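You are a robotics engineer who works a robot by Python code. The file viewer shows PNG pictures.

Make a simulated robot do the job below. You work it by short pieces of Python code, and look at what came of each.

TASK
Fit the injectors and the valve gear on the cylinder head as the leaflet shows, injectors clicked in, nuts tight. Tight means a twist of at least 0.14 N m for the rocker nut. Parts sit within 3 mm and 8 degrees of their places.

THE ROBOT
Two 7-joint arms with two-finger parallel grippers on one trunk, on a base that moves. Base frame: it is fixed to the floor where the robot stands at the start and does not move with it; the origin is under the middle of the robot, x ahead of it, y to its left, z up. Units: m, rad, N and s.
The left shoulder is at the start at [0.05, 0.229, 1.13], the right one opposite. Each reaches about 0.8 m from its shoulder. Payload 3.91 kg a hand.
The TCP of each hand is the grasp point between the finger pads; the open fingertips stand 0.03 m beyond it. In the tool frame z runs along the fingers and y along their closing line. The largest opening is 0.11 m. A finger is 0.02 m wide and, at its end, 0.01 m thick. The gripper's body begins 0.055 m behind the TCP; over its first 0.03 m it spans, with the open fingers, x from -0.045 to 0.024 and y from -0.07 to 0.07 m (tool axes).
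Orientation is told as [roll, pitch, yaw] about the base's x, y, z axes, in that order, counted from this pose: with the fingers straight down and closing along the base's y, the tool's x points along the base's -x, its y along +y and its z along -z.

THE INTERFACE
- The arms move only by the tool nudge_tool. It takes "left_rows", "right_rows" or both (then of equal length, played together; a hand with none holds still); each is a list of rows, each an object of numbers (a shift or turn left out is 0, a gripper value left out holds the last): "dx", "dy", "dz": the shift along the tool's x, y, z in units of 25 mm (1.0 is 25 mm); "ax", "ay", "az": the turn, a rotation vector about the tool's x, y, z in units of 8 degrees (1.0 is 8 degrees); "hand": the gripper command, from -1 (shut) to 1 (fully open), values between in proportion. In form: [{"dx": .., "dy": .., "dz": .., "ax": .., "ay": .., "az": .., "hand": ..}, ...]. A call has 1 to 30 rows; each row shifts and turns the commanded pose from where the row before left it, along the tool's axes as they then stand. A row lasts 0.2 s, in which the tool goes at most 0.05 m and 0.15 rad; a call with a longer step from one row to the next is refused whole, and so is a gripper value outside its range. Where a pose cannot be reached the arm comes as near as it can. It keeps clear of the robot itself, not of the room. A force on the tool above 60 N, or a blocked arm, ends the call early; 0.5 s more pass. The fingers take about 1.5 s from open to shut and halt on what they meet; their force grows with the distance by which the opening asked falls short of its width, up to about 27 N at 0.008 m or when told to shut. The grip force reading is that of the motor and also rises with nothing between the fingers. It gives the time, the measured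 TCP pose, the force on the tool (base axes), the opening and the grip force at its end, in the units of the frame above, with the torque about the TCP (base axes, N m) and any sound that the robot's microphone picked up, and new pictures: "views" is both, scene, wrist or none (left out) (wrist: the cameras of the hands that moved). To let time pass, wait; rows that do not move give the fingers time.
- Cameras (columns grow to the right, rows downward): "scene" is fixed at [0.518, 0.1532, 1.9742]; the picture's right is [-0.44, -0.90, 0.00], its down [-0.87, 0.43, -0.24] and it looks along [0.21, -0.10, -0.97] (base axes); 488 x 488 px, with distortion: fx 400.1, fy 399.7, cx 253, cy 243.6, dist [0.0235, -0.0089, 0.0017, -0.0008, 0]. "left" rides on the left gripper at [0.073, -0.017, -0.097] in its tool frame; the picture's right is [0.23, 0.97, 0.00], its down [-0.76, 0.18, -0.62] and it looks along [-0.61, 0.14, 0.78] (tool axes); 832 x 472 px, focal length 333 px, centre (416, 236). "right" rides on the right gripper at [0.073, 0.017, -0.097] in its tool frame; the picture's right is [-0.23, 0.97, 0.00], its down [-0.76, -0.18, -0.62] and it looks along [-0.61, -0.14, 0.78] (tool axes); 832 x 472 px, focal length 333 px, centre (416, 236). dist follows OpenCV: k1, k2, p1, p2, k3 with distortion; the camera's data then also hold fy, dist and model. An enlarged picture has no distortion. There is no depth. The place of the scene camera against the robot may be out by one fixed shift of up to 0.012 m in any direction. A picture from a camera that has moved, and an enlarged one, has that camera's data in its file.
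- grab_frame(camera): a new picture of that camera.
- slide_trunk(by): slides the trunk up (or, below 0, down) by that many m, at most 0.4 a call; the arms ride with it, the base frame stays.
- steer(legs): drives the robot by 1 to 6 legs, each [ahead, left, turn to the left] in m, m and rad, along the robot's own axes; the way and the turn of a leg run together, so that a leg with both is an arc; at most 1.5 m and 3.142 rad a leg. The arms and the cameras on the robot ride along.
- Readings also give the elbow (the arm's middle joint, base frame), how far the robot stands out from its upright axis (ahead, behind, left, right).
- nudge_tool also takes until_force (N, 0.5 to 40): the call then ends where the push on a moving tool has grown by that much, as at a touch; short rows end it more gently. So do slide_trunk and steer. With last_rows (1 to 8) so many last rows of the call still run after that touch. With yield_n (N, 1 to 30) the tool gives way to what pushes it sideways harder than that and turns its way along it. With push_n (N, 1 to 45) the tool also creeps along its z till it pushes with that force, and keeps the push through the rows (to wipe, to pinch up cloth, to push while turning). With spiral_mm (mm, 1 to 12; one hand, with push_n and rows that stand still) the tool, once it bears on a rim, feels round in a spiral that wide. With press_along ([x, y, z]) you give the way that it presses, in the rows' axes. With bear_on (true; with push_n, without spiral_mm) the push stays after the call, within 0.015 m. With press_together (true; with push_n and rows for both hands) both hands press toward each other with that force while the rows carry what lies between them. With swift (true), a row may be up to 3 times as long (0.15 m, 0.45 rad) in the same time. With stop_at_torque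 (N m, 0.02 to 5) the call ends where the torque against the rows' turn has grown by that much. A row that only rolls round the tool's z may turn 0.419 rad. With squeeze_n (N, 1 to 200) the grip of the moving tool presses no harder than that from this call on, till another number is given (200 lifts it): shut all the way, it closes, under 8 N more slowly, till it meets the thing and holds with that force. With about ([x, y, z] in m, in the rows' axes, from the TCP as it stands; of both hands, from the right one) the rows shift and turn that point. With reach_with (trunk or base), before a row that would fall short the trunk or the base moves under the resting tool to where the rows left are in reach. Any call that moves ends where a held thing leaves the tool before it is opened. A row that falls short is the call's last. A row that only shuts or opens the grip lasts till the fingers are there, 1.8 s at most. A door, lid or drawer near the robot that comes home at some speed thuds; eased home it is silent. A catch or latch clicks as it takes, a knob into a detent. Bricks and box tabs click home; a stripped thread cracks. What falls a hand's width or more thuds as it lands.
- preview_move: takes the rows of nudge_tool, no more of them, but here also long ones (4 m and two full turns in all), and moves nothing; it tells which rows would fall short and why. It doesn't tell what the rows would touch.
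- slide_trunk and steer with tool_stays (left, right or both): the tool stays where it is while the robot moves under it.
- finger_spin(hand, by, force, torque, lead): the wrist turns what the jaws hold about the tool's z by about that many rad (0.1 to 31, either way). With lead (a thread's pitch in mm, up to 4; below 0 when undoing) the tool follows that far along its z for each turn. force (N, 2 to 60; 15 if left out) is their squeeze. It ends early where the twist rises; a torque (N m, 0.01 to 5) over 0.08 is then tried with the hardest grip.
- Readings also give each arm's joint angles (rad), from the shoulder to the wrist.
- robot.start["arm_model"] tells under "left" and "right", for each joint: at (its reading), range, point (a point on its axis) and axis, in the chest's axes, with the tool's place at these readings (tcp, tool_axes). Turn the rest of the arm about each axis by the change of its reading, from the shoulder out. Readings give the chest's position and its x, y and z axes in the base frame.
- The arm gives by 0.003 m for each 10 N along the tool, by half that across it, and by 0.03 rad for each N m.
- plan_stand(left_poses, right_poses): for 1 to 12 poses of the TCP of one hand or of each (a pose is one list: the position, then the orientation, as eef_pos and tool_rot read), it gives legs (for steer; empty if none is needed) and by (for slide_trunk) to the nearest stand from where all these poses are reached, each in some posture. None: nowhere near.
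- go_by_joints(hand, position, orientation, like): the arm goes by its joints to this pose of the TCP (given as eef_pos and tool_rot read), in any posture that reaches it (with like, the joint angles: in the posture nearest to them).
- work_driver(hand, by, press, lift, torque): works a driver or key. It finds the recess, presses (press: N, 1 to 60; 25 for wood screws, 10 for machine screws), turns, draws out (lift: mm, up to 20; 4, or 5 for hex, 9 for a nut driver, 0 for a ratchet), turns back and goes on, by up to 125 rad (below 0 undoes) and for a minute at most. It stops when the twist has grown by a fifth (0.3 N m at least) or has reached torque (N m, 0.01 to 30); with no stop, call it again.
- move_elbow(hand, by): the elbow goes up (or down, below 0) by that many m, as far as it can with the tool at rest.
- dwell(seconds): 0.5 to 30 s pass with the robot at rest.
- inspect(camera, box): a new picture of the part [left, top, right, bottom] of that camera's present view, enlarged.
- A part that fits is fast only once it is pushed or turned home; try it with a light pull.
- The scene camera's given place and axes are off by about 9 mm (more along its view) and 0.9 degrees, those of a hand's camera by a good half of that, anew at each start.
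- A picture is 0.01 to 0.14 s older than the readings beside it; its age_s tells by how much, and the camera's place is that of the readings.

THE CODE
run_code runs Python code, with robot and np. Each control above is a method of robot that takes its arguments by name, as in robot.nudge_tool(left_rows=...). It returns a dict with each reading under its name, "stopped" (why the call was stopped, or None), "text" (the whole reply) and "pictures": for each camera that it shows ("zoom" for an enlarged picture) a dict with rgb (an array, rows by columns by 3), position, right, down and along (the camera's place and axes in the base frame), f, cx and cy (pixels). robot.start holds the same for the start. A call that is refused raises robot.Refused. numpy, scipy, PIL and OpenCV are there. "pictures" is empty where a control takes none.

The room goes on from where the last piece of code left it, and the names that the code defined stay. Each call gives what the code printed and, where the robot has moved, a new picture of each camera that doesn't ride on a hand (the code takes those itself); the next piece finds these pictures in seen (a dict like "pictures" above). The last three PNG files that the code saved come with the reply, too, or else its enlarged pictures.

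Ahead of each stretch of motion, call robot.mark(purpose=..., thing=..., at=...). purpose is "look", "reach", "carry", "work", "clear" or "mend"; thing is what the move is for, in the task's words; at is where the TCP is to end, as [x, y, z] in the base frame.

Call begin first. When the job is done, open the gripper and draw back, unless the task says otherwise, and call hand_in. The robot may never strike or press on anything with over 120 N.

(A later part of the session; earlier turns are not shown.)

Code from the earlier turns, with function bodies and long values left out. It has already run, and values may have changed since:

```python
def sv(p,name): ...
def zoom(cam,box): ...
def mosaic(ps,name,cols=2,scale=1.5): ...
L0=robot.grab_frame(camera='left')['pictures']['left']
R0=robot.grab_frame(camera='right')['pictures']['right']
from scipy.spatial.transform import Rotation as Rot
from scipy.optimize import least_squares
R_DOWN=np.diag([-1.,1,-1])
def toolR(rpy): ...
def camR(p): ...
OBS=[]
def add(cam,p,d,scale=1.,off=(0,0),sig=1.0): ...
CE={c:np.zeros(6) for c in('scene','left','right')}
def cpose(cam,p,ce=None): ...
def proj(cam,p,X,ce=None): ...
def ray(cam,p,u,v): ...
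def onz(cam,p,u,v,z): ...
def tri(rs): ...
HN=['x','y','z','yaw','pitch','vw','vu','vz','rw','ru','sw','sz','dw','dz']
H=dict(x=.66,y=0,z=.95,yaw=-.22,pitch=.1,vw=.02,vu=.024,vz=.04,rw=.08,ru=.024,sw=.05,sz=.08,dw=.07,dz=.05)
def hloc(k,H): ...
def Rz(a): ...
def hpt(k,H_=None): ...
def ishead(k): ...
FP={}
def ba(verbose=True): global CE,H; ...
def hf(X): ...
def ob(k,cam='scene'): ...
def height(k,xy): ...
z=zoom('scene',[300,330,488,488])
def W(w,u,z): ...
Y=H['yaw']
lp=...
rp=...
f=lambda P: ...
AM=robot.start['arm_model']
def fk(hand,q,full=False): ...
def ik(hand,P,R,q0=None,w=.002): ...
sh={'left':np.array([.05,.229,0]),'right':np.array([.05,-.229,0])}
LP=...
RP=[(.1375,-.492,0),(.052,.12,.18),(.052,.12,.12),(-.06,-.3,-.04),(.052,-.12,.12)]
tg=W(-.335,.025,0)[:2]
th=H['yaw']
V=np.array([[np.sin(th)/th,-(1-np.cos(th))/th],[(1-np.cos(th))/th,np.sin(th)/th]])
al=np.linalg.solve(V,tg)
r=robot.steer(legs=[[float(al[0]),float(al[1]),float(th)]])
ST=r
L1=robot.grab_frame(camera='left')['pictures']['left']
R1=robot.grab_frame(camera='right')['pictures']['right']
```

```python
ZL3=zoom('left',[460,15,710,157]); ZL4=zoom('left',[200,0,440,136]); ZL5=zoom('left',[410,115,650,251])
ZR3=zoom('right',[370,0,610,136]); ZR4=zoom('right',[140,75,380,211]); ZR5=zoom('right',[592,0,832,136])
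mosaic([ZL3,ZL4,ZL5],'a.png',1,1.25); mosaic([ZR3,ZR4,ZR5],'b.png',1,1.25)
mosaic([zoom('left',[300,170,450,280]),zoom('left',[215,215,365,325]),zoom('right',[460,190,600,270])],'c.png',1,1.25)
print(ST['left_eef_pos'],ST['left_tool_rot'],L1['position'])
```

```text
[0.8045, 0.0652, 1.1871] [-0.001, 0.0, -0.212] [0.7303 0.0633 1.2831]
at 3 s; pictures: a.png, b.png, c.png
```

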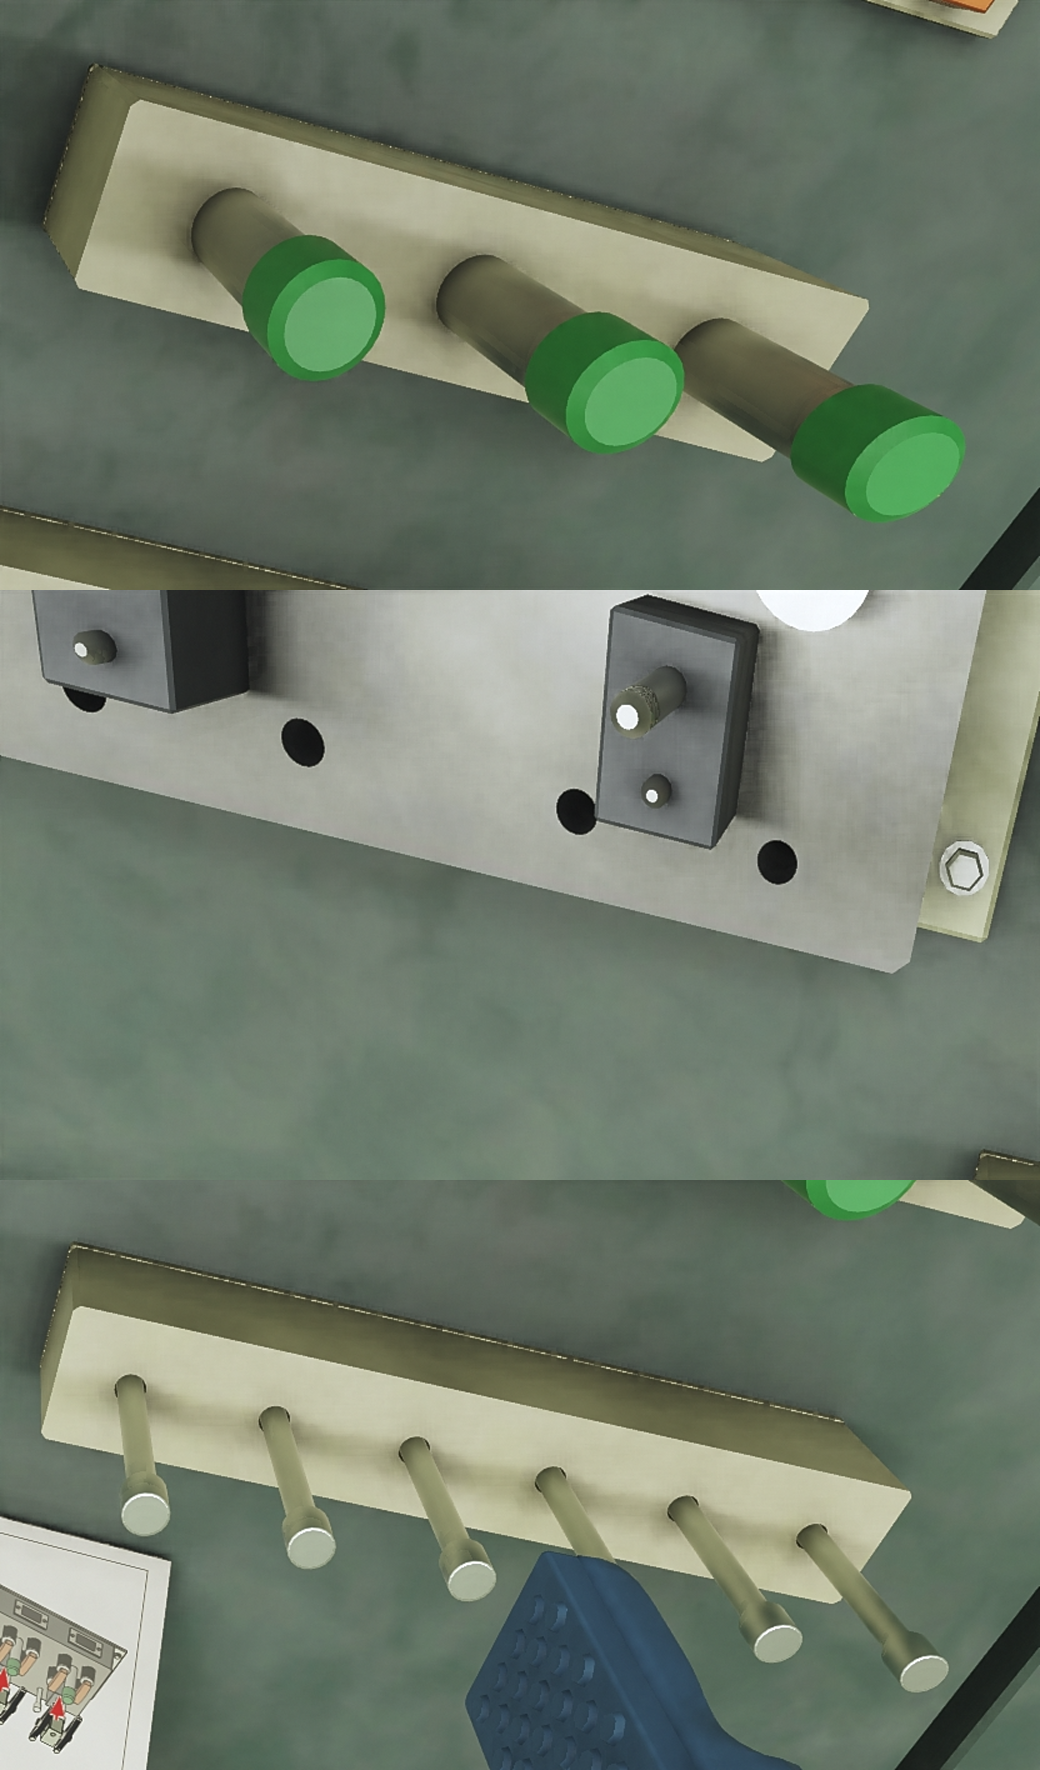

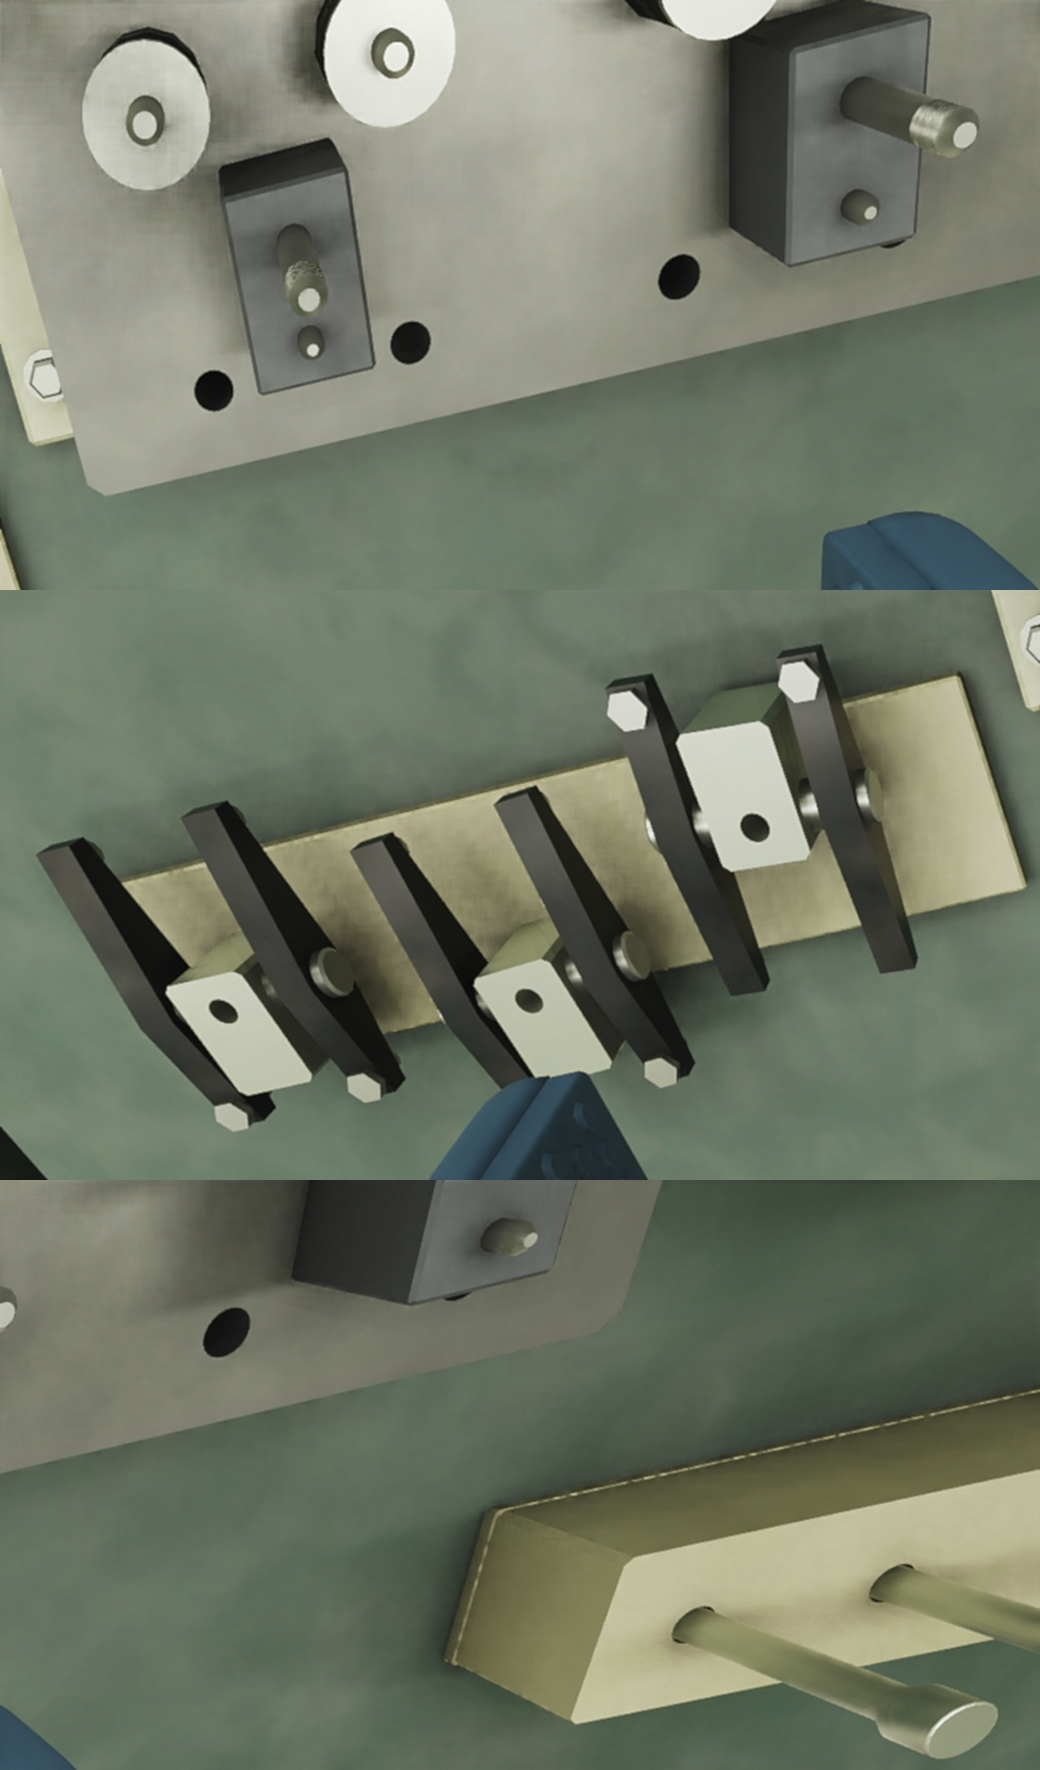

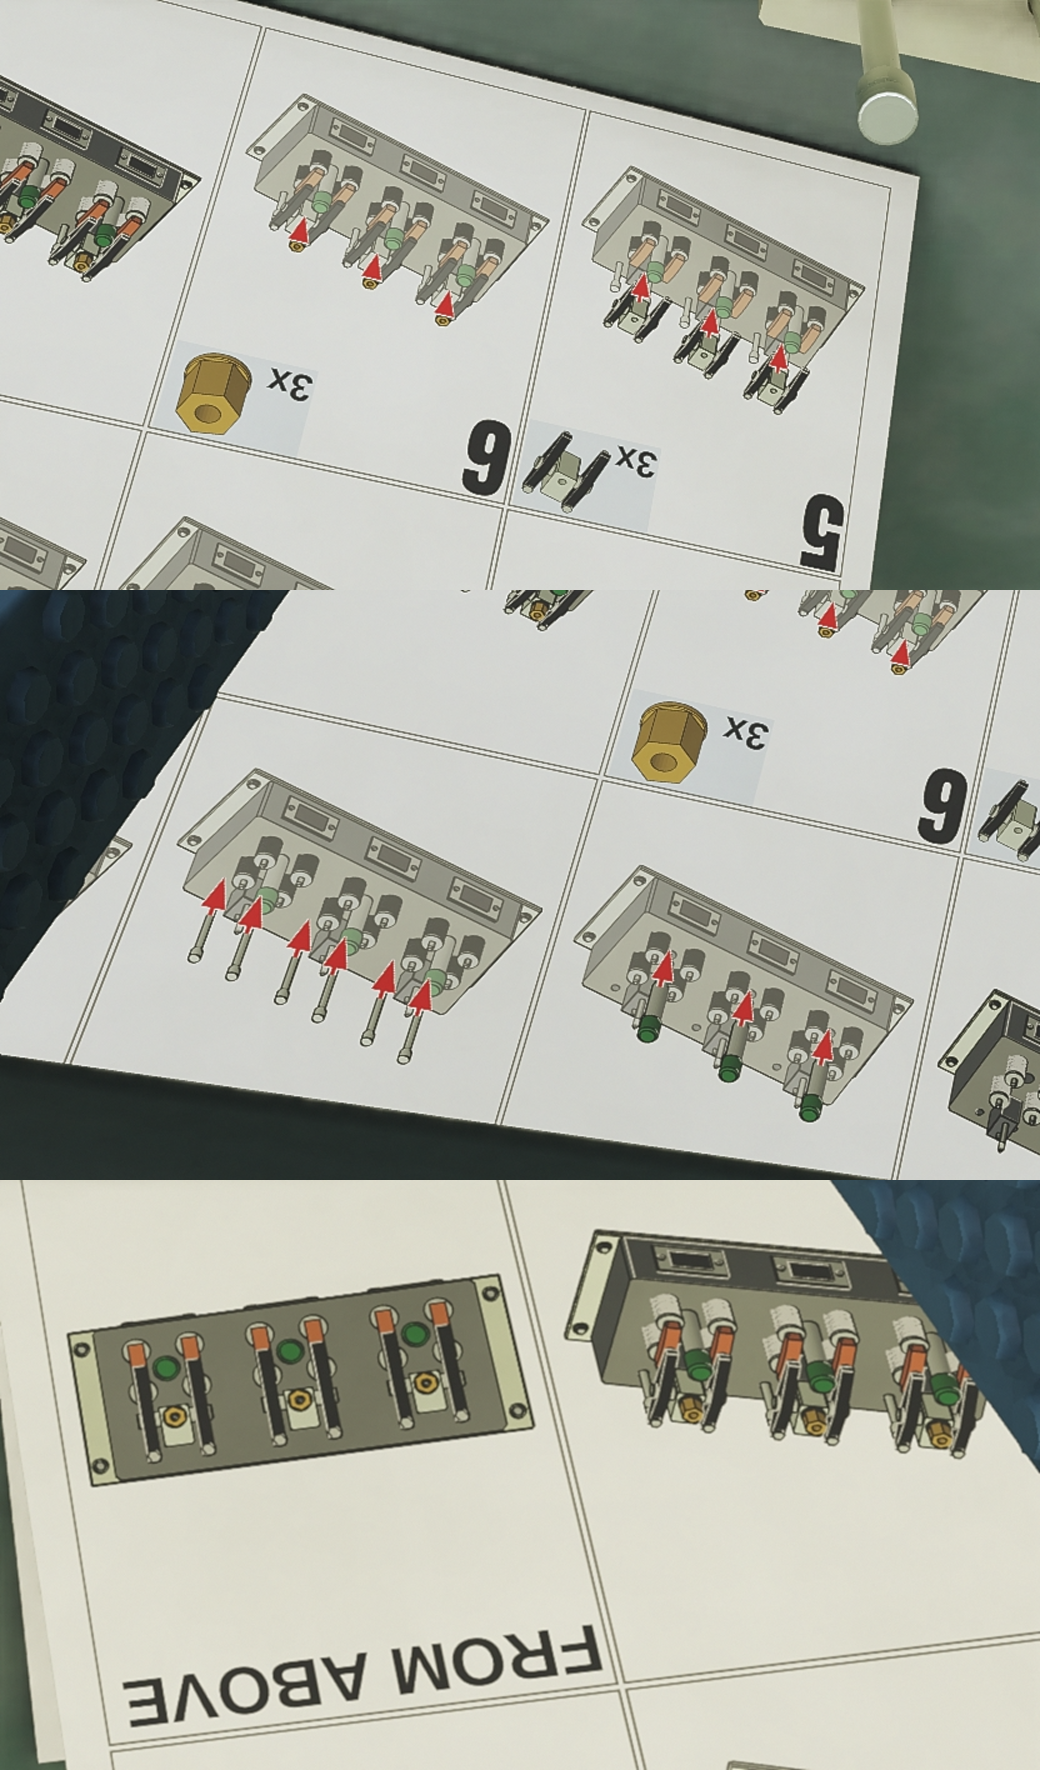

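```python
add('left',ZL3,dict(Jt3=(330,324),Jt2=(631,402),Jt1=(913,474)),1.25,sig=1)
add('left',ZL4,dict(d2=(81,650),r2L=(303,742.5),r1R=(576,811.5),r1L=(777.5,862),s1=(627,717),d1=(652,796),bBL=(965,871)),1.25,(0,590),sig=.8)
add('left',ZL5,dict(Pt6=(146,1514),Pt5=(311,1548),Pt4=(472,1581),Pt2=(778,1643),Pt1=(924,1673),Pb6=(130.5,1388),Pb5=(274.5,1420),Pb4=(414,1450),Pb3=(550,1480),Pb2=(683,1509),Pb1=(812,1537)),1.25,(0,1180),sig=1)
add('right',ZR3,dict(v3BR=(145,125),v3BL=(396,57),s3=(309,300),d3=(313,350),r3R=(214,390.5),r3L=(410.5,342.5),r2R=(679,276.5),s2=(965,135),d2=(870,213)),1.25,sig=.8)
add('right',ZR5,dict(d1=(530,1239),r1R=(226.5,1332.5),Pt6=(962,1731),Pb6=(694,1624),Pb5=(893,1583)),1.25,(0,1180),sig=1.2)
VO={}
def vkey(cam,p): return (cam,)+tuple(np.round(p['position'],4))
def cpose(cam,p,ce=None,vo=None):
    e=(ce or CE)[cam]; 
    if '_R' not in p:
        U,_,Vt=np.linalg.svd(camR(p)); p['_R']=U@Vt
    R=p['_R']; o=(VO if vo is None else vo).get(vkey(cam,p),np.zeros(6)); e=e+o
    return np.array(p['position'])+R@e[:3], R@Rot.from_rotvec(e[3:]).as_matrix()
def ba(verbose=True,show=()):
    global H,CE
    free=sorted({o[2] for o in OBS if not ishead(o[2])})
    free=[k for k in free if len({vkey(o[0],o[1]) for o in OBS if o[2]==k})>1]
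    for k in free:
        if k not in FP: FP[k]=tri([ray(o[0],o[1],o[3],o[4]) for o in OBS if o[2]==k])
    ob=[o for o in OBS if ishead(o[2]) or o[2] in free]
    vk=[vkey(o[0],o[1]) for o in ob]; views=sorted({k for k in vk if k[0]!='scene'})
    grp={k:[i for i in range(len(ob)) if vk[i]==k] for k in set(vk)}
    names=sorted({o[2] for o in ob}); ni=np.array([names.index(o[2]) for o in ob])
    K=np.array([[o[1]['f'],o[1]['cx'],o[1]['cy'],o[3],o[4],o[5]] for o in ob])
    x0=np.r_[[H[k] for k in HN],CE['scene'],CE['left'],CE['right'],np.ravel([VO.get(k,np.zeros(6)) for k in views]),np.ravel([FP[k] for k in free])]
    n=len(HN); m=n+18+6*len(views)
    def un(x): return dict(zip(HN,x[:n])),dict(scene=x[n:n+6],left=x[n+6:n+12],right=x[n+12:n+18]),dict(zip(views,x[n+18:m].reshape(-1,6))),dict(zip(free,x[m:].reshape(-1,3)))
    def f(x):
        h,ce,vo,fp=un(x); Rh=Rz(h['yaw']); o0=np.array([h['x'],h['y'],h['z']])
        X=np.array([o0+Rh@hloc(k,h) if ishead(k) else fp[k] for k in names])[ni]; r=np.zeros((len(ob),2))
        for k,ii in grp.items():
            c,R=cpose(k[0],ob[ii[0]][1],ce,vo); q=(X[ii]-c)@R
            r[ii]=(K[ii,1:3]+K[ii,:1]*q[:,:2]/q[:,2:]-K[ii,3:5])/K[ii,5:]
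        r=r.ravel(); r=np.sign(r)*np.sqrt(8*(np.sqrt(1+r*r/4)-1))
        return np.r_[r,ce['scene']/([.012]*3+[.009]*3),ce['left']/([.004]*3+[.006]*3),ce['right']/([.004]*3+[.006]*3),(x[n+18:m].reshape(-1,6)/([.0005]*3+[.001]*3)).ravel()]
    s=least_squares(f,x0,x_scale=.001,max_nfev=12)
    H,CE,vo,fp=un(s.x); FP.update(fp); VO.update(vo)
    sd=np.sqrt(np.diag(np.linalg.inv(s.jac.T@s.jac)))
    if verbose:
        print(' '.join('%s=%.4f(%.4f)'%(k,H[k],sd[i]) for i,k in enumerate(HN))); print(CE); print('sd',sd[n+6:n+18]); print('rms',np.sqrt(np.mean(s.fun**2)))
        for i,o in enumerate(ob):
            if np.abs(s.fun[2*i:2*i+2]).max()>2.5: print(o[0],o[2],s.fun[2*i:2*i+2])
    for k in free:
        if any(k.startswith(t) for t in show): print(k,FP[k],hf(FP[k]))
ba(show=['J','P','p']); print(VO)
```

```text
x=0.6871(0.0026) y=-0.0959(0.0027) z=0.8684(0.0030) yaw=-0.2116(0.0021) pitch=0.1200(0.0003) vw=0.0220(0.0001) vu=0.0260(0.0001) vz=0.0524(0.0003) rw=0.0899(0.0003) ru=0.0261(0.0001) sw=0.0518(0.0002) sz=0.0971(0.0005) dw=0.0719(0.0002) dz=0.0542(0.0004)
{'scene': array([ 0.0045,  0.0002,  0.0195, -0.0063, -0.0036, -0.0071]), 'left': array([ 0.0062, -0.0005, -0.0042,  0.0086, -0.0052,  0.0014]), 'right': array([-0.0034,  0.0043,  0.0045, -0.0057,  0.0049,  0.0014])}
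sd [0.003  0.0028 0.0028 0.0018 0.0018 0.0018 0.0026 0.0026 0.0026 0.0019 0.0018 0.0019]
rms 0.39696169122156894
Jb1 [0.8434 0.331  0.866 ] [ 0.0632  0.4503 -0.0024]
Jb2 [0.8278 0.2575 0.8659] [ 0.0633  0.3751 -0.0024]
Jb3 [0.8121 0.1842 0.8657] [ 0.0634  0.3002 -0.0027]
Jt1 [0.8432 0.3316 0.9602] [0.0628 0.4508 0.0918]
Jt2 [0.8274 0.2579 0.9606] [0.0628 0.3754 0.0922]
Jt3 [0.8116 0.1845 0.96  ] [0.0628 0.3004 0.0916]
Pb1 [0.9915 0.351  0.8457] [ 0.2038  0.501  -0.0227]
Pb2 [0.9811 0.3021 0.8455] [ 0.2038  0.4509 -0.0228]
Pb3 [0.9709 0.2531 0.8447] [ 0.2042  0.4009 -0.0237]
Pb4 [0.9605 0.2042 0.8441] [ 0.2043  0.3509 -0.0243]
Pb5 [0.9491 0.155  0.846 ] [ 0.2034  0.3004 -0.0223]
Pb6 [0.9382 0.106  0.8461] [ 0.2031  0.2502 -0.0223]
Pt1 [0.991  0.3509 0.927 ] [0.2033 0.5007 0.0587]
Pt2 [0.9806 0.302  0.9268] [0.2033 0.4507 0.0584]
Pt4 [0.9596 0.2041 0.9266] [0.2035 0.3506 0.0583]
Pt5 [0.9488 0.1548 0.927 ] [0.2032 0.3001 0.0586]
Pt6 [0.938  0.1059 0.9278] [0.2029 0.25   0.0594]
pBL [0.7695 0.4221 0.7959] [-0.0283  0.5238 -0.0725]
pBR [0.7082 0.1413 0.7966] [-0.0291  0.2364 -0.0718]
pFL [0.704  0.4365 0.7941] [-0.0953  0.5242 -0.0743]
pFR [0.6427 0.1556 0.7961] [-0.0962  0.2366 -0.0723]
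{('left', np.float64(0.3405), np.float64(0.1389), np.float64(1.2828)): array([ 0.    , -0.0001,  0.0001,  0.0004,  0.0004, -0.0004]), ('left', np.float64(0.7303), np.float64(0.0633), np.float64(1.2831)): array([ 0.0001,  0.0001, -0.0002, -0.0002, -0.0006,  0.0005]), ('right', np.float64(0.3091), np.float64(-0.149), np.float64(1.2686)): array([ 0.0001,  0.    ,  0.    ,  0.0003, -0.    ,  0.0003]), ('right', np.float64(0.6395), np.float64(-0.2108), np.float64(1.2688)): array([-0.0001,  0.    ,  0.0001, -0.0005,  0.0002, -0.0002])}
at 3 s; pictures: none, as the robot has not moved
```

```python
FL1=zoom('left',[130,125,330,265]); FL2=zoom('left',[460,190,660,330])
FR1=zoom('right',[150,175,350,315]); FR2=zoom('right',[510,105,710,245])
mosaic([FL1,FL2],'a.png',1,1.6); mosaic([FR1,FR2],'b.png',1,1.6)
for cam,ps in(('left',(FL1,FL2)),('right',(FR1,FR2))):
    P=np.array(ST[cam+'_eef_pos']);R=toolR(ST[cam+'_tool_rot'])
    for p,sy in zip(ps,(-1,1)):
        print(cam,sy,[np.round(proj(cam,p,P+R@[sx*.01,sy*.055,.03])*1.6) for sx in(1,-1)])
```

```text
left -1 [array([923., 120.]), array([929., 345.])]
left 1 [array([493.,  51.]), array([399., 234.])]
right -1 [array([878.,  26.]), array([985., 226.])]
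right 1 [array([365.,  90.]), array([358., 339.])]
at 3 s; pictures: a.png, b.png
```

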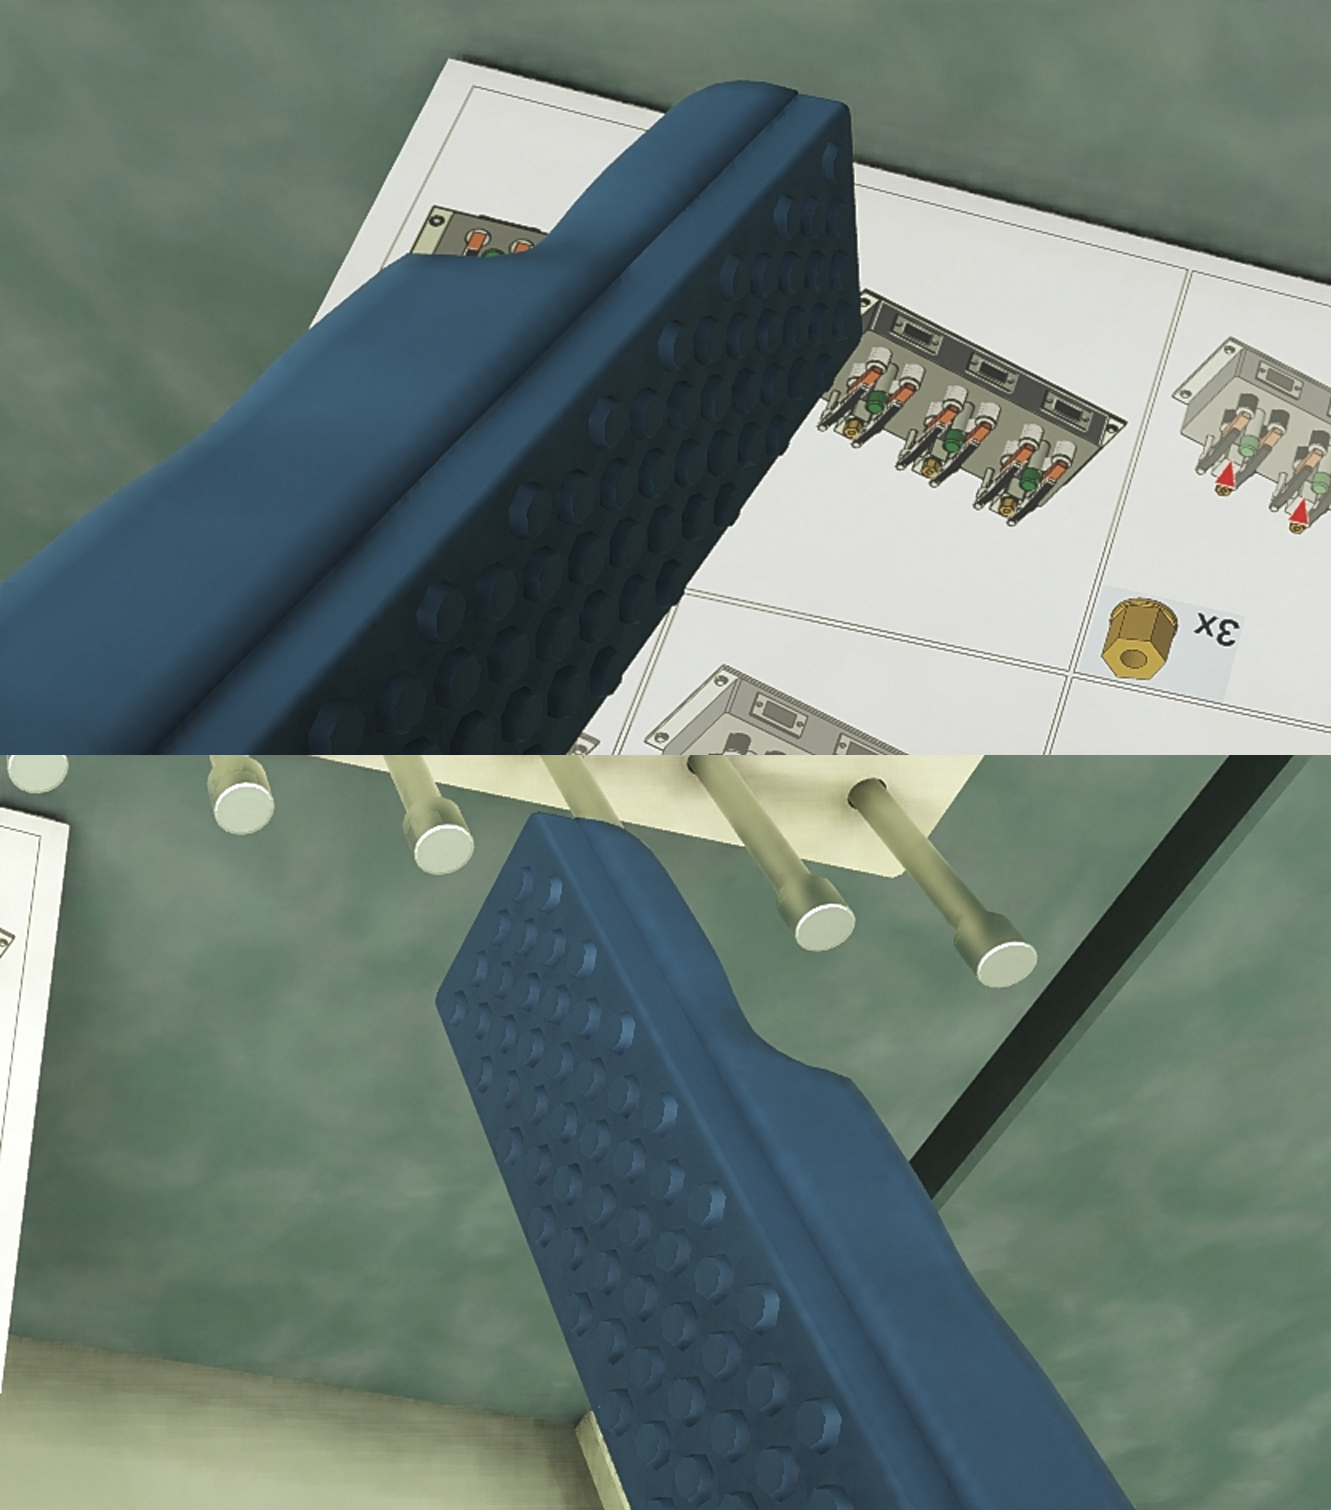

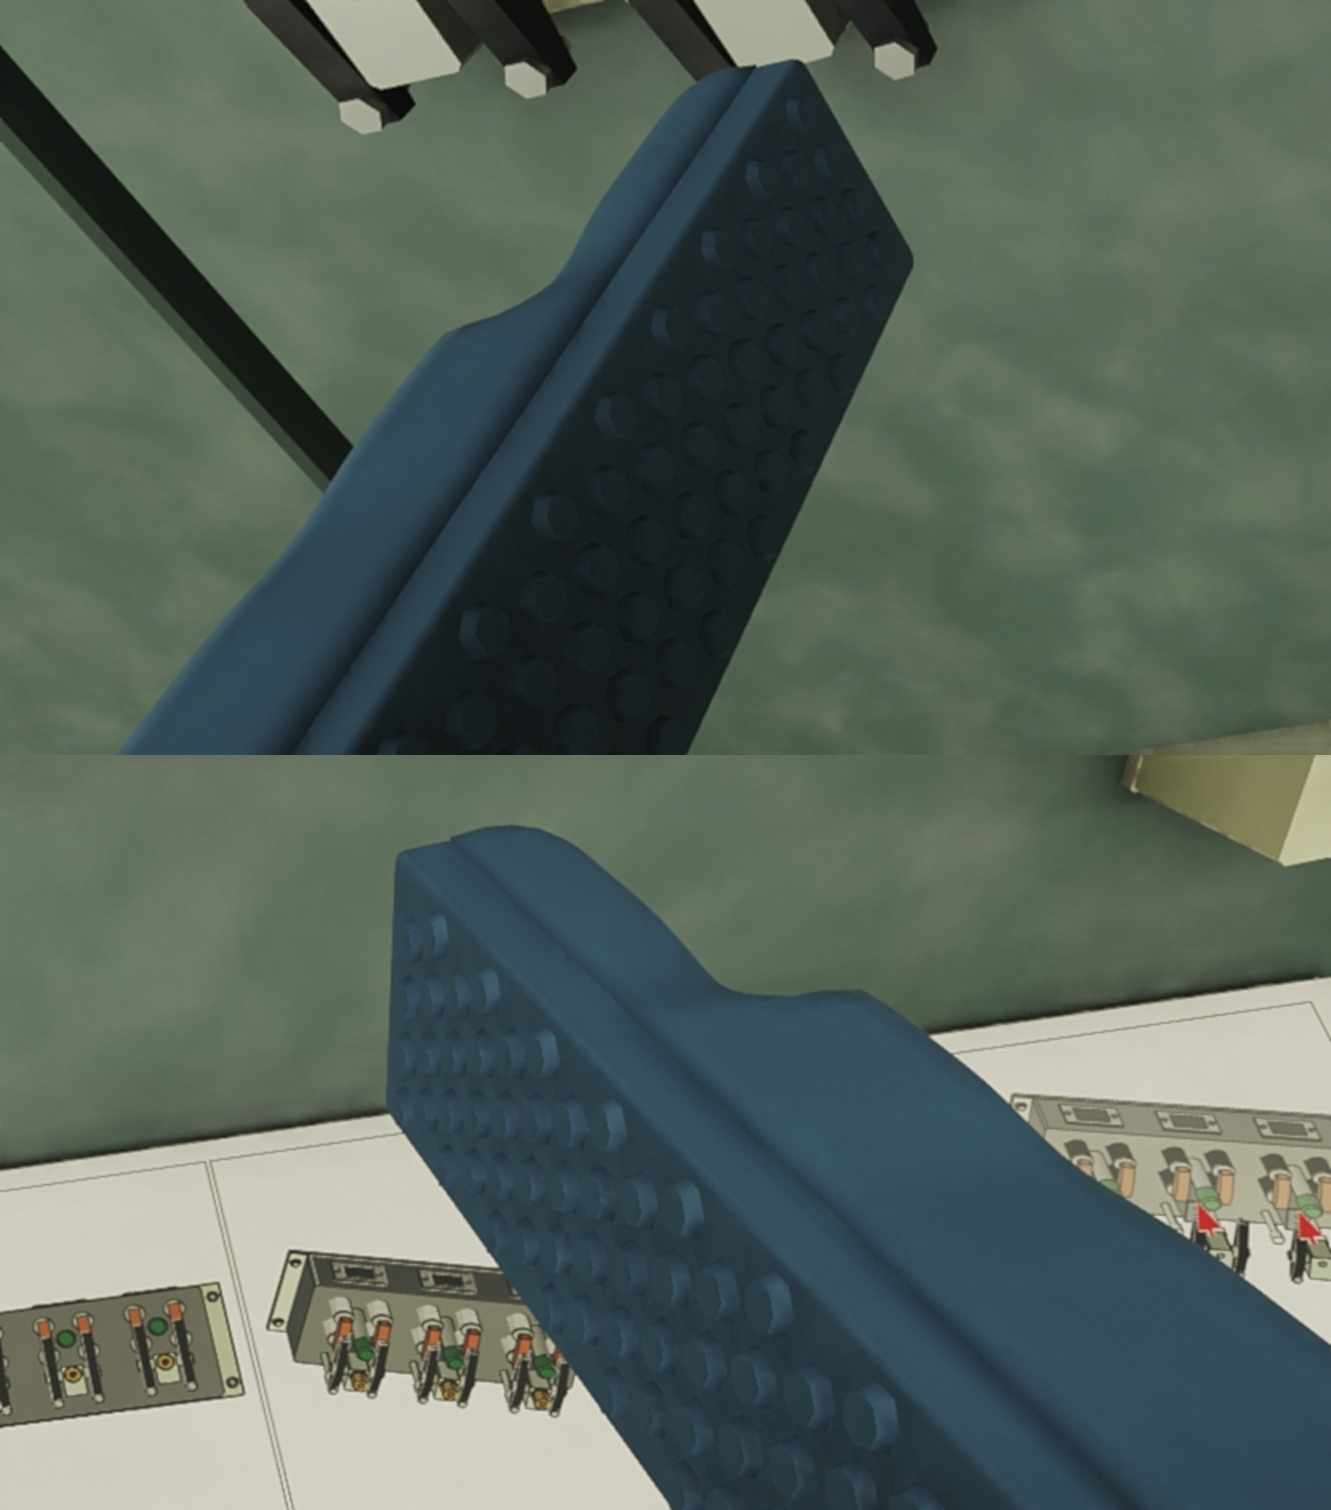

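```python
FOBS=[]  # cam, pic, sx, sy, width, u, v
for cam,p,sy,pts in(('left',FL1,-1,[(849,103),(863,335)]),('left',FL2,1,[(535,57),(434,245)]),('right',FR1,-1,[(801,59),(916,263)]),('right',FR2,1,[(396,98),(386,355)])):
    for sx,(u,v) in zip((1,-1),pts): FOBS.append((cam,p,sx,sy,.11,u/1.6,v/1.6))
# nominal mounts in the tool frame
MNT={}
for cam,ps,sts in(('left',(L0,L1),(robot.start,ST)),('right',(R0,R1),(robot.start,ST))):
    for p,s in zip(ps,sts):
        P=np.array(s[cam+'_eef_pos']);R=toolR(s[cam+'_tool_rot'])
        print(cam,R.T@(p['position']-P),(R.T@camR(p)).T.ravel())
g=robot.grab_frame(camera='left'); print(g.keys()); print(g['text'])
```

```text
left [ 0.0726 -0.0175 -0.0968] [ 0.2262  0.9741  0.0005 -0.7619  0.1772 -0.6229 -0.6069  0.1406  0.7822]
left [ 0.0721 -0.0176 -0.096 ] [ 0.2298  0.9732 -0.0016 -0.7615  0.1788 -0.623  -0.606   0.1444  0.7822]
right [ 0.0723  0.0165 -0.0963] [-0.2272  0.9739 -0.0021 -0.7625 -0.1792 -0.6216 -0.6058 -0.1395  0.7832]
right [ 0.072   0.018  -0.0973] [-0.2283  0.9736  0.0001 -0.7621 -0.1786 -0.6224 -0.606  -0.142   0.7827]
dict_keys(['stopped', 'text', 'taken', 'pictures'])
taken
at 3 s; pictures: none, as the robot has not moved
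```

```python
def orth(M):
    U,_,Vt=np.linalg.svd(M); return U@Vt
for cam,s in(('left',1),('right',-1)):
    MNT[cam]=(np.array([.0724,-.0173*s,-.0967]),orth(np.array([[.228*s,.9737,0],[-.762,.1785*s,-.6225],[-.6062,.142*s,.7826]]).T))
FG=np.array([.0105,.002,.03])
def tcam(cam,ce=None):
    e=(ce or CE)[cam]; c,R=MNT[cam]; return c+R@e[:3],R@Rot.from_rotvec(e[3:]).as_matrix()
def tproj(cam,p,X,ce=None):
    c,R=tcam(cam,ce); q=(np.asarray(X)-c)@R
    return np.stack([p['cx']+p['f']*q[...,0]/q[...,2],p['cy']+p['f']*q[...,1]/q[...,2]],-1)
def tray(cam,p,u,v):
    c,R=tcam(cam); d=R@np.array([(u-p['cx'])/p['f'],(v-p['cy'])/p['f'],1]); return c,d/np.linalg.norm(d)
def ba(verbose=True,show=()):
    global H,CE,FG
    free=sorted({o[2] for o in OBS if not ishead(o[2])})
    free=[k for k in free if len({vkey(o[0],o[1]) for o in OBS if o[2]==k})>1]
    for k in free:
        if k not in FP: FP[k]=tri([ray(o[0],o[1],o[3],o[4]) for o in OBS if o[2]==k])
    ob=[o for o in OBS if ishead(o[2]) or o[2] in free]
    vk=[vkey(o[0],o[1]) for o in ob]; views=sorted({k for k in vk if k[0]!='scene'})
    grp={k:[i for i in range(len(ob)) if vk[i]==k] for k in set(vk)}
    names=sorted({o[2] for o in ob}); ni=np.array([names.index(o[2]) for o in ob])
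    K=np.array([[o[1]['f'],o[1]['cx'],o[1]['cy'],o[3],o[4],o[5]] for o in ob])
    x0=np.r_[[H[k] for k in HN],CE['scene'],CE['left'],CE['right'],np.ravel([VO.get(k,np.zeros(6)) for k in views]),np.ravel([FP[k] for k in free]),FG]
    n=len(HN); m=n+18+6*len(views)
    def un(x): return dict(zip(HN,x[:n])),dict(scene=x[n:n+6],left=x[n+6:n+12],right=x[n+12:n+18]),dict(zip(views,x[n+18:m].reshape(-1,6))),dict(zip(free,x[m:-3].reshape(-1,3)))
    def f(x):
        h,ce,vo,fp=un(x); Rh=Rz(h['yaw']); o0=np.array([h['x'],h['y'],h['z']]); a,b,cc=x[-3:]
        X=np.array([o0+Rh@hloc(k,h) if ishead(k) else fp[k] for k in names])[ni]; r=np.zeros((len(ob),2))
        for k,ii in grp.items():
            c,R=cpose(k[0],ob[ii[0]][1],ce,vo); q=(X[ii]-c)@R
            r[ii]=(K[ii,1:3]+K[ii,:1]*q[:,:2]/q[:,2:]-K[ii,3:5])/K[ii,5:]
        rf=[(tproj(cam,p,[sx*a,sy*(wd/2+b),cc],ce)-(u,v))/(p['f']/400) for cam,p,sx,sy,wd,u,v in FOBS]
        r=np.r_[r.ravel(),np.ravel(rf)]; r=np.sign(r)*np.sqrt(8*(np.sqrt(1+r*r/4)-1))
        return np.r_[r,ce['scene']/([.012]*3+[.009]*3),ce['left']/([.004]*3+[.006]*3),ce['right']/([.004]*3+[.006]*3),(x[n+18:m].reshape(-1,6)/([.0005]*3+[.0015]*3)).ravel(),(x[-3:]-[.01,.001,.03])/[.002,.002,.002]]
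    s=least_squares(f,x0,x_scale=.001,max_nfev=12)
    H,CE,vo,fp=un(s.x); FP.update(fp); VO.update(vo); FG=s.x[-3:]
    sd=np.sqrt(np.diag(np.linalg.inv(s.jac.T@s.jac)))
    if verbose:
        print(' '.join('%s=%.4f(%.4f)'%(k,H[k],sd[i]) for i,k in enumerate(HN))); print(CE); print('sd',sd[n+6:n+18]); print('rms',np.sqrt(np.mean(s.fun**2)),'FG',FG,sd[-3:])
        for i,o in enumerate(ob):
            if np.abs(s.fun[2*i:2*i+2]).max()>2.5: print(o[0],o[2],s.fun[2*i:2*i+2])
        print('finger res',np.round(s.fun[2*len(ob):2*len(ob)+2*len(FOBS)],1))
    for k in free:
        if any(k.startswith(t) for t in show): print(k,FP[k],hf(FP[k]))
ba(show=['Jt'])
```

```text
x=0.6892(0.0014) y=-0.0944(0.0005) z=0.8657(0.0024) yaw=-0.2133(0.0015) pitch=0.1199(0.0002) vw=0.0220(0.0001) vu=0.0260(0.0001) vz=0.0525(0.0003) rw=0.0900(0.0002) ru=0.0261(0.0001) sw=0.0518(0.0002) sz=0.0972(0.0005) dw=0.0719(0.0002) dz=0.0542(0.0004)
{'scene': array([ 0.0024, -0.0006,  0.0226, -0.0062, -0.0038, -0.0054]), 'left': array([ 0.0069, -0.0003, -0.0004,  0.0082, -0.0056,  0.0024]), 'right': array([-0.0003,  0.0032,  0.0069, -0.0061,  0.0032,  0.0027])}
sd [0.0003 0.0011 0.0022 0.002  0.0017 0.0014 0.0003 0.0011 0.0022 0.0021 0.0016 0.0015]
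rms 0.4106362872083023 FG [0.01   0.0027 0.0286] [0.0002 0.001  0.0018]
finger res [ 0.1  0.1 -0.1  0.6 -0.5 -0.3 -0.1 -0.2 -0.1  0.1  0.1 -0.4  0.3  0.   0.3 -0.1]
Jt1 [0.846  0.3329 0.9575] [0.0629 0.4508 0.0918]
Jt2 [0.8301 0.2592 0.9578] [0.0629 0.3754 0.092 ]
Jt3 [0.8142 0.1858 0.9571] [0.0629 0.3003 0.0913]
at 3 s; pictures: none, as the robot has not moved
```

```python
from scipy.spatial.transform import Slerp
from scipy.ndimage import gaussian_filter1d
CMD={}; GRIP={'left':.11,'right':.11}; LAST=ST
def meas(hand,r=None):
    r=r or LAST; return np.array(r[hand+'_eef_pos']),toolR(r[hand+'_tool_rot'])
for h in('left','right'): CMD[h]=meas(h)
def RY(dy=0.): return Rz(H['yaw']+dy)@R_DOWN
def hv(w): return float(np.clip(2*w/.11-1,-1,1))
def torows(P0,R0,Ps,Rs,ws=None):
    rows=[]
    for i,(P,R) in enumerate(zip(Ps,Rs)):
        d=R0.T@(P-P0)/.025; a=Rot.from_matrix(R0.T@R).as_rotvec()/np.radians(8)
        row=dict(dx=float(d[0]),dy=float(d[1]),dz=float(d[2]),ax=float(a[0]),ay=float(a[1]),az=float(a[2]))
        if ws is not None and ws[i] is not None: row['hand']=hv(ws[i])
        rows.append(row); P0,R0=P,R
    return rows
def plan(hand,pts,R=None,w=None,step=.04,rnd=.02,n=None,rs=(0,1),wfrom=0.,turn=None):
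    """rounded polyline from the commanded pose through pts; turn within the share rs of the rows"""
    P0,R0=CMD[hand]; R=R0 if R is None else R
    pts=np.array([P0]+[np.asarray(p,float) for p in pts]); seg=np.linalg.norm(np.diff(pts,axis=0),axis=1); s=np.r_[0,np.cumsum(seg)]+np.arange(len(pts))*1e-9
    dense=[pts[0]]
    for i in range(1,len(pts)-1):
        a=min(rnd,seg[i-1]/2,seg[i]/2); A=pts[i]+(pts[i-1]-pts[i])*a/seg[i-1]; B=pts[i]+(pts[i+1]-pts[i])*a/seg[i]
        for t in np.linspace(0,1,12): dense.append((1-t)**2*A+2*t*(1-t)*pts[i]+t*t*B)
    dense.append(pts[-1]); dense=np.array(dense); s=np.r_[0,np.cumsum(np.linalg.norm(np.diff(dense,axis=0),axis=1))]+np.arange(len(dense))*1e-9
    rv=Rot.from_matrix(R@R0.T).as_rotvec()
    if turn is not None:
        rest=Rot.from_matrix(R@(Rz(turn)@R0).T).as_rotvec(); ang=abs(turn)+np.linalg.norm(rest)
    else: ang=np.linalg.norm(rv)
    if n is None: n=int(max(np.ceil(s[-1]/step)+(2 if s[-1]>step else 0),np.ceil(ang/.14/(rs[1]-rs[0]))+(1 if ang>.14 else 0),1))
    v=np.ones(n)
    if n>=4: v[0]=v[-1]=.35; v[1]=v[-2]=.75
    fr=np.cumsum(v)/v.sum()
    Ps=[np.array([np.interp(f*s[-1],s,dense[:,k]) for k in range(3)]) for f in fr]
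    tt=np.clip((np.arange(1,n+1)/n-rs[0])/(rs[1]-rs[0]),0,1)
    Rs=[(Rot.from_rotvec(rv*t).as_matrix()@R0 if turn is None else Rot.from_rotvec(rest*t).as_matrix()@Rz(turn*t)@R0) for t in tt]
    ws=None if w is None else [w if (i+1)/n>wfrom else None for i in range(n)]
    return torows(P0,R0,Ps,Rs,ws),Ps[-1],Rs[-1]
def brief(hand,r):
    P,R=meas(hand,r); C,RC=CMD[hand]
    print('t',r['time_s'],hand,'hf',hf(P),'err mm',np.round(Rz(-H['yaw'])@(P-C)*1000,1),'rot',np.round(Rot.from_matrix(R@RC.T).as_rotvec(),3),'F',r[hand+'_contact_force'],'M',r[hand+'_moment'],'w',r[hand+'_width'],r[hand+'_grasp_force'],'stop',r['stopped'])
    known=('time_s','left_','right_','trunk travel','robot x','stands out','chest ')
    for l in r['text'].split('\n'):
        if not l.startswith(known): print('   >>',l)
def send(hand,rows,P,R,**kw):
    global LAST
    r=robot.nudge_tool(**{hand+'_rows':rows},**kw); LAST=r; CMD[hand]=(P,R); brief(hand,r)
    if r['stopped'] or 'push_n' in kw or 'yield_n' in kw: CMD[hand]=(meas(hand)[0],R)
    return r
def go(hand,pts,R=None,w=None,kw={},**k):
    rows,P,R=plan(hand,pts,R,w,**k); return send(hand,rows,P,R,**kw)
def grip(hand,w,**kw): return send(hand,[dict(hand=hv(w))],*CMD[hand],**kw)
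def mark(p,t,at): robot.mark(purpose=p,thing=t,at=[round(float(x),4) for x in at])
def shot(cam): return robot.grab_frame(camera=cam)['pictures'][cam]
def zat(cam,X,half=70,base=None):
    p=base or shot(cam); u,v=proj(cam,p,X); hh=half*472/832
    u=np.clip(u,half,832-half); v=np.clip(v,hh,472-hh)
    return zoom(cam,[int(u-half),int(v-hh),int(u+half),int(v+hh)])
T=FP['Jt3']; mark('reach','injector',T+[0,0,.004])
r=go('left',[T+[0,0,.065]],RY(),w=.05)
p=shot('left'); sv(p,'a.png')
Z1=zat('left',FP['Jt3'],120,p); mosaic([Z1],'b.png',1,1.5); print(proj('left',Z1,FP['Jt3'])*1.5, r['chest position'],r['left_joint angles'])
```

```text
t 4.7 left hf [0.062  0.3008 0.1554] err mm [-0.8  0.5 -1. ] rot [ 0.001 -0.     0.001] F [0.0, 0.0, 0.4] M [0.01, -0.01, 0.0] w 0.0496 0.0 stop None
   >> left joints allow a turn about the tool's z of: [0.698, -5.236]
[629.1778 358.4621] [0.3686, -0.0005, 1.1291] [1.869, 1.117, -1.649, 2.019, -1.37, 1.686, -2.232]
at 5 s; pictures: scene, a.png, b.png
```

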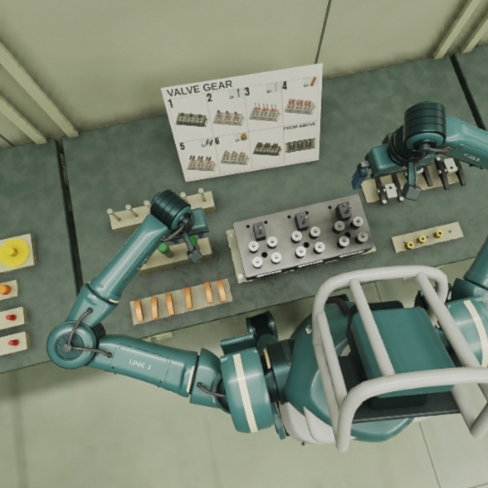

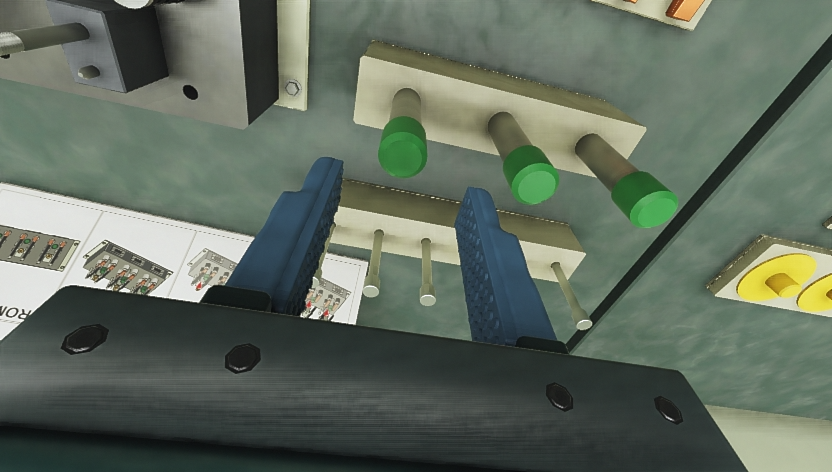

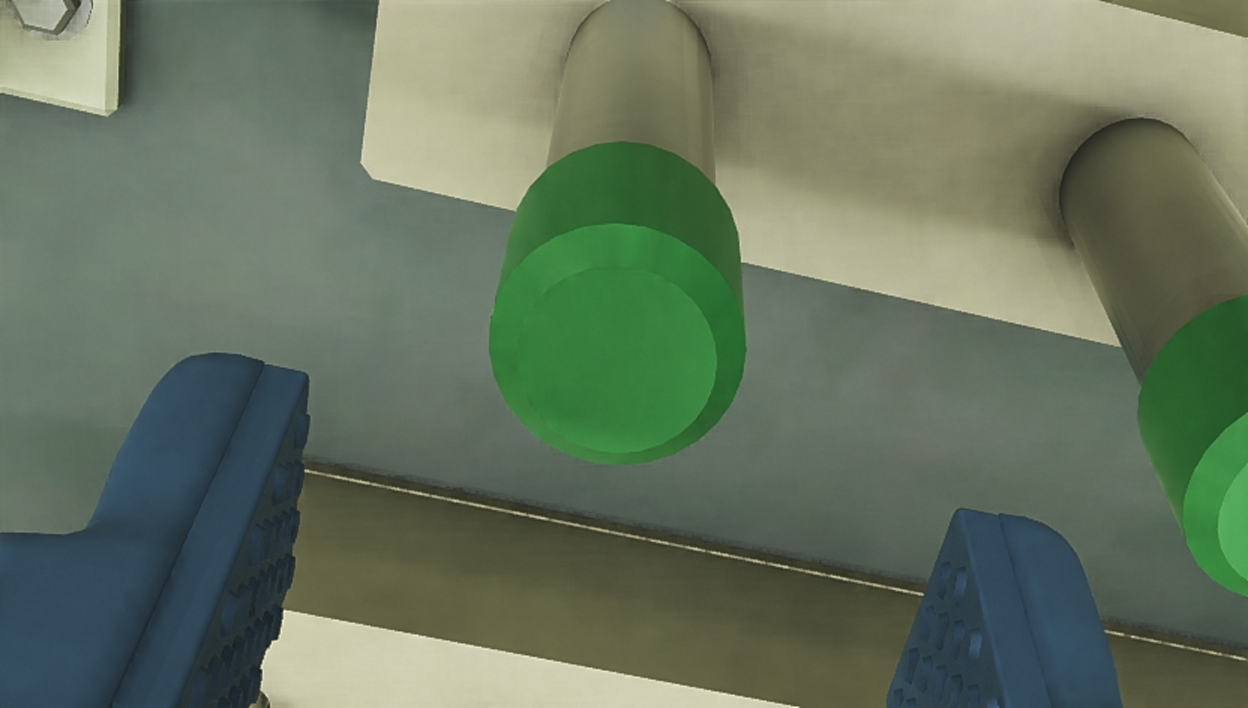

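```python
Z2=zoom('left',[0,0,320,182]); Z3=zoom('left',[440,130,700,278]); Z4=zoom('left',[340,210,620,369])
mosaic([Z2,Z3,Z4],'a.png',1,1.25)
for z,ks in((Z2,['r1L','d1','s1','bBL']),(Z3,['Jt2','Jt1']),(Z4,['Pt4','Pt1','Pb4','Pb1'])):
    print({k:np.round(proj('left',z,hpt(k) if ishead(k) else FP[k])*1.25) for k in ks})
```

```text
{'r1L': array([621., 298.]), 'd1': array([269., 240.]), 's1': array([-58., 152.]), 'bBL': array([953., 287.])}
{'Jt2': array([394., 229.]), 'Jt1': array([870., 331.])}
{'Pt4': array([331., 333.]), 'Pt1': array([908., 425.]), 'Pb4': array([323., 115.]), 'Pb1': array([802., 205.])}
at 5 s; pictures: a.png
```

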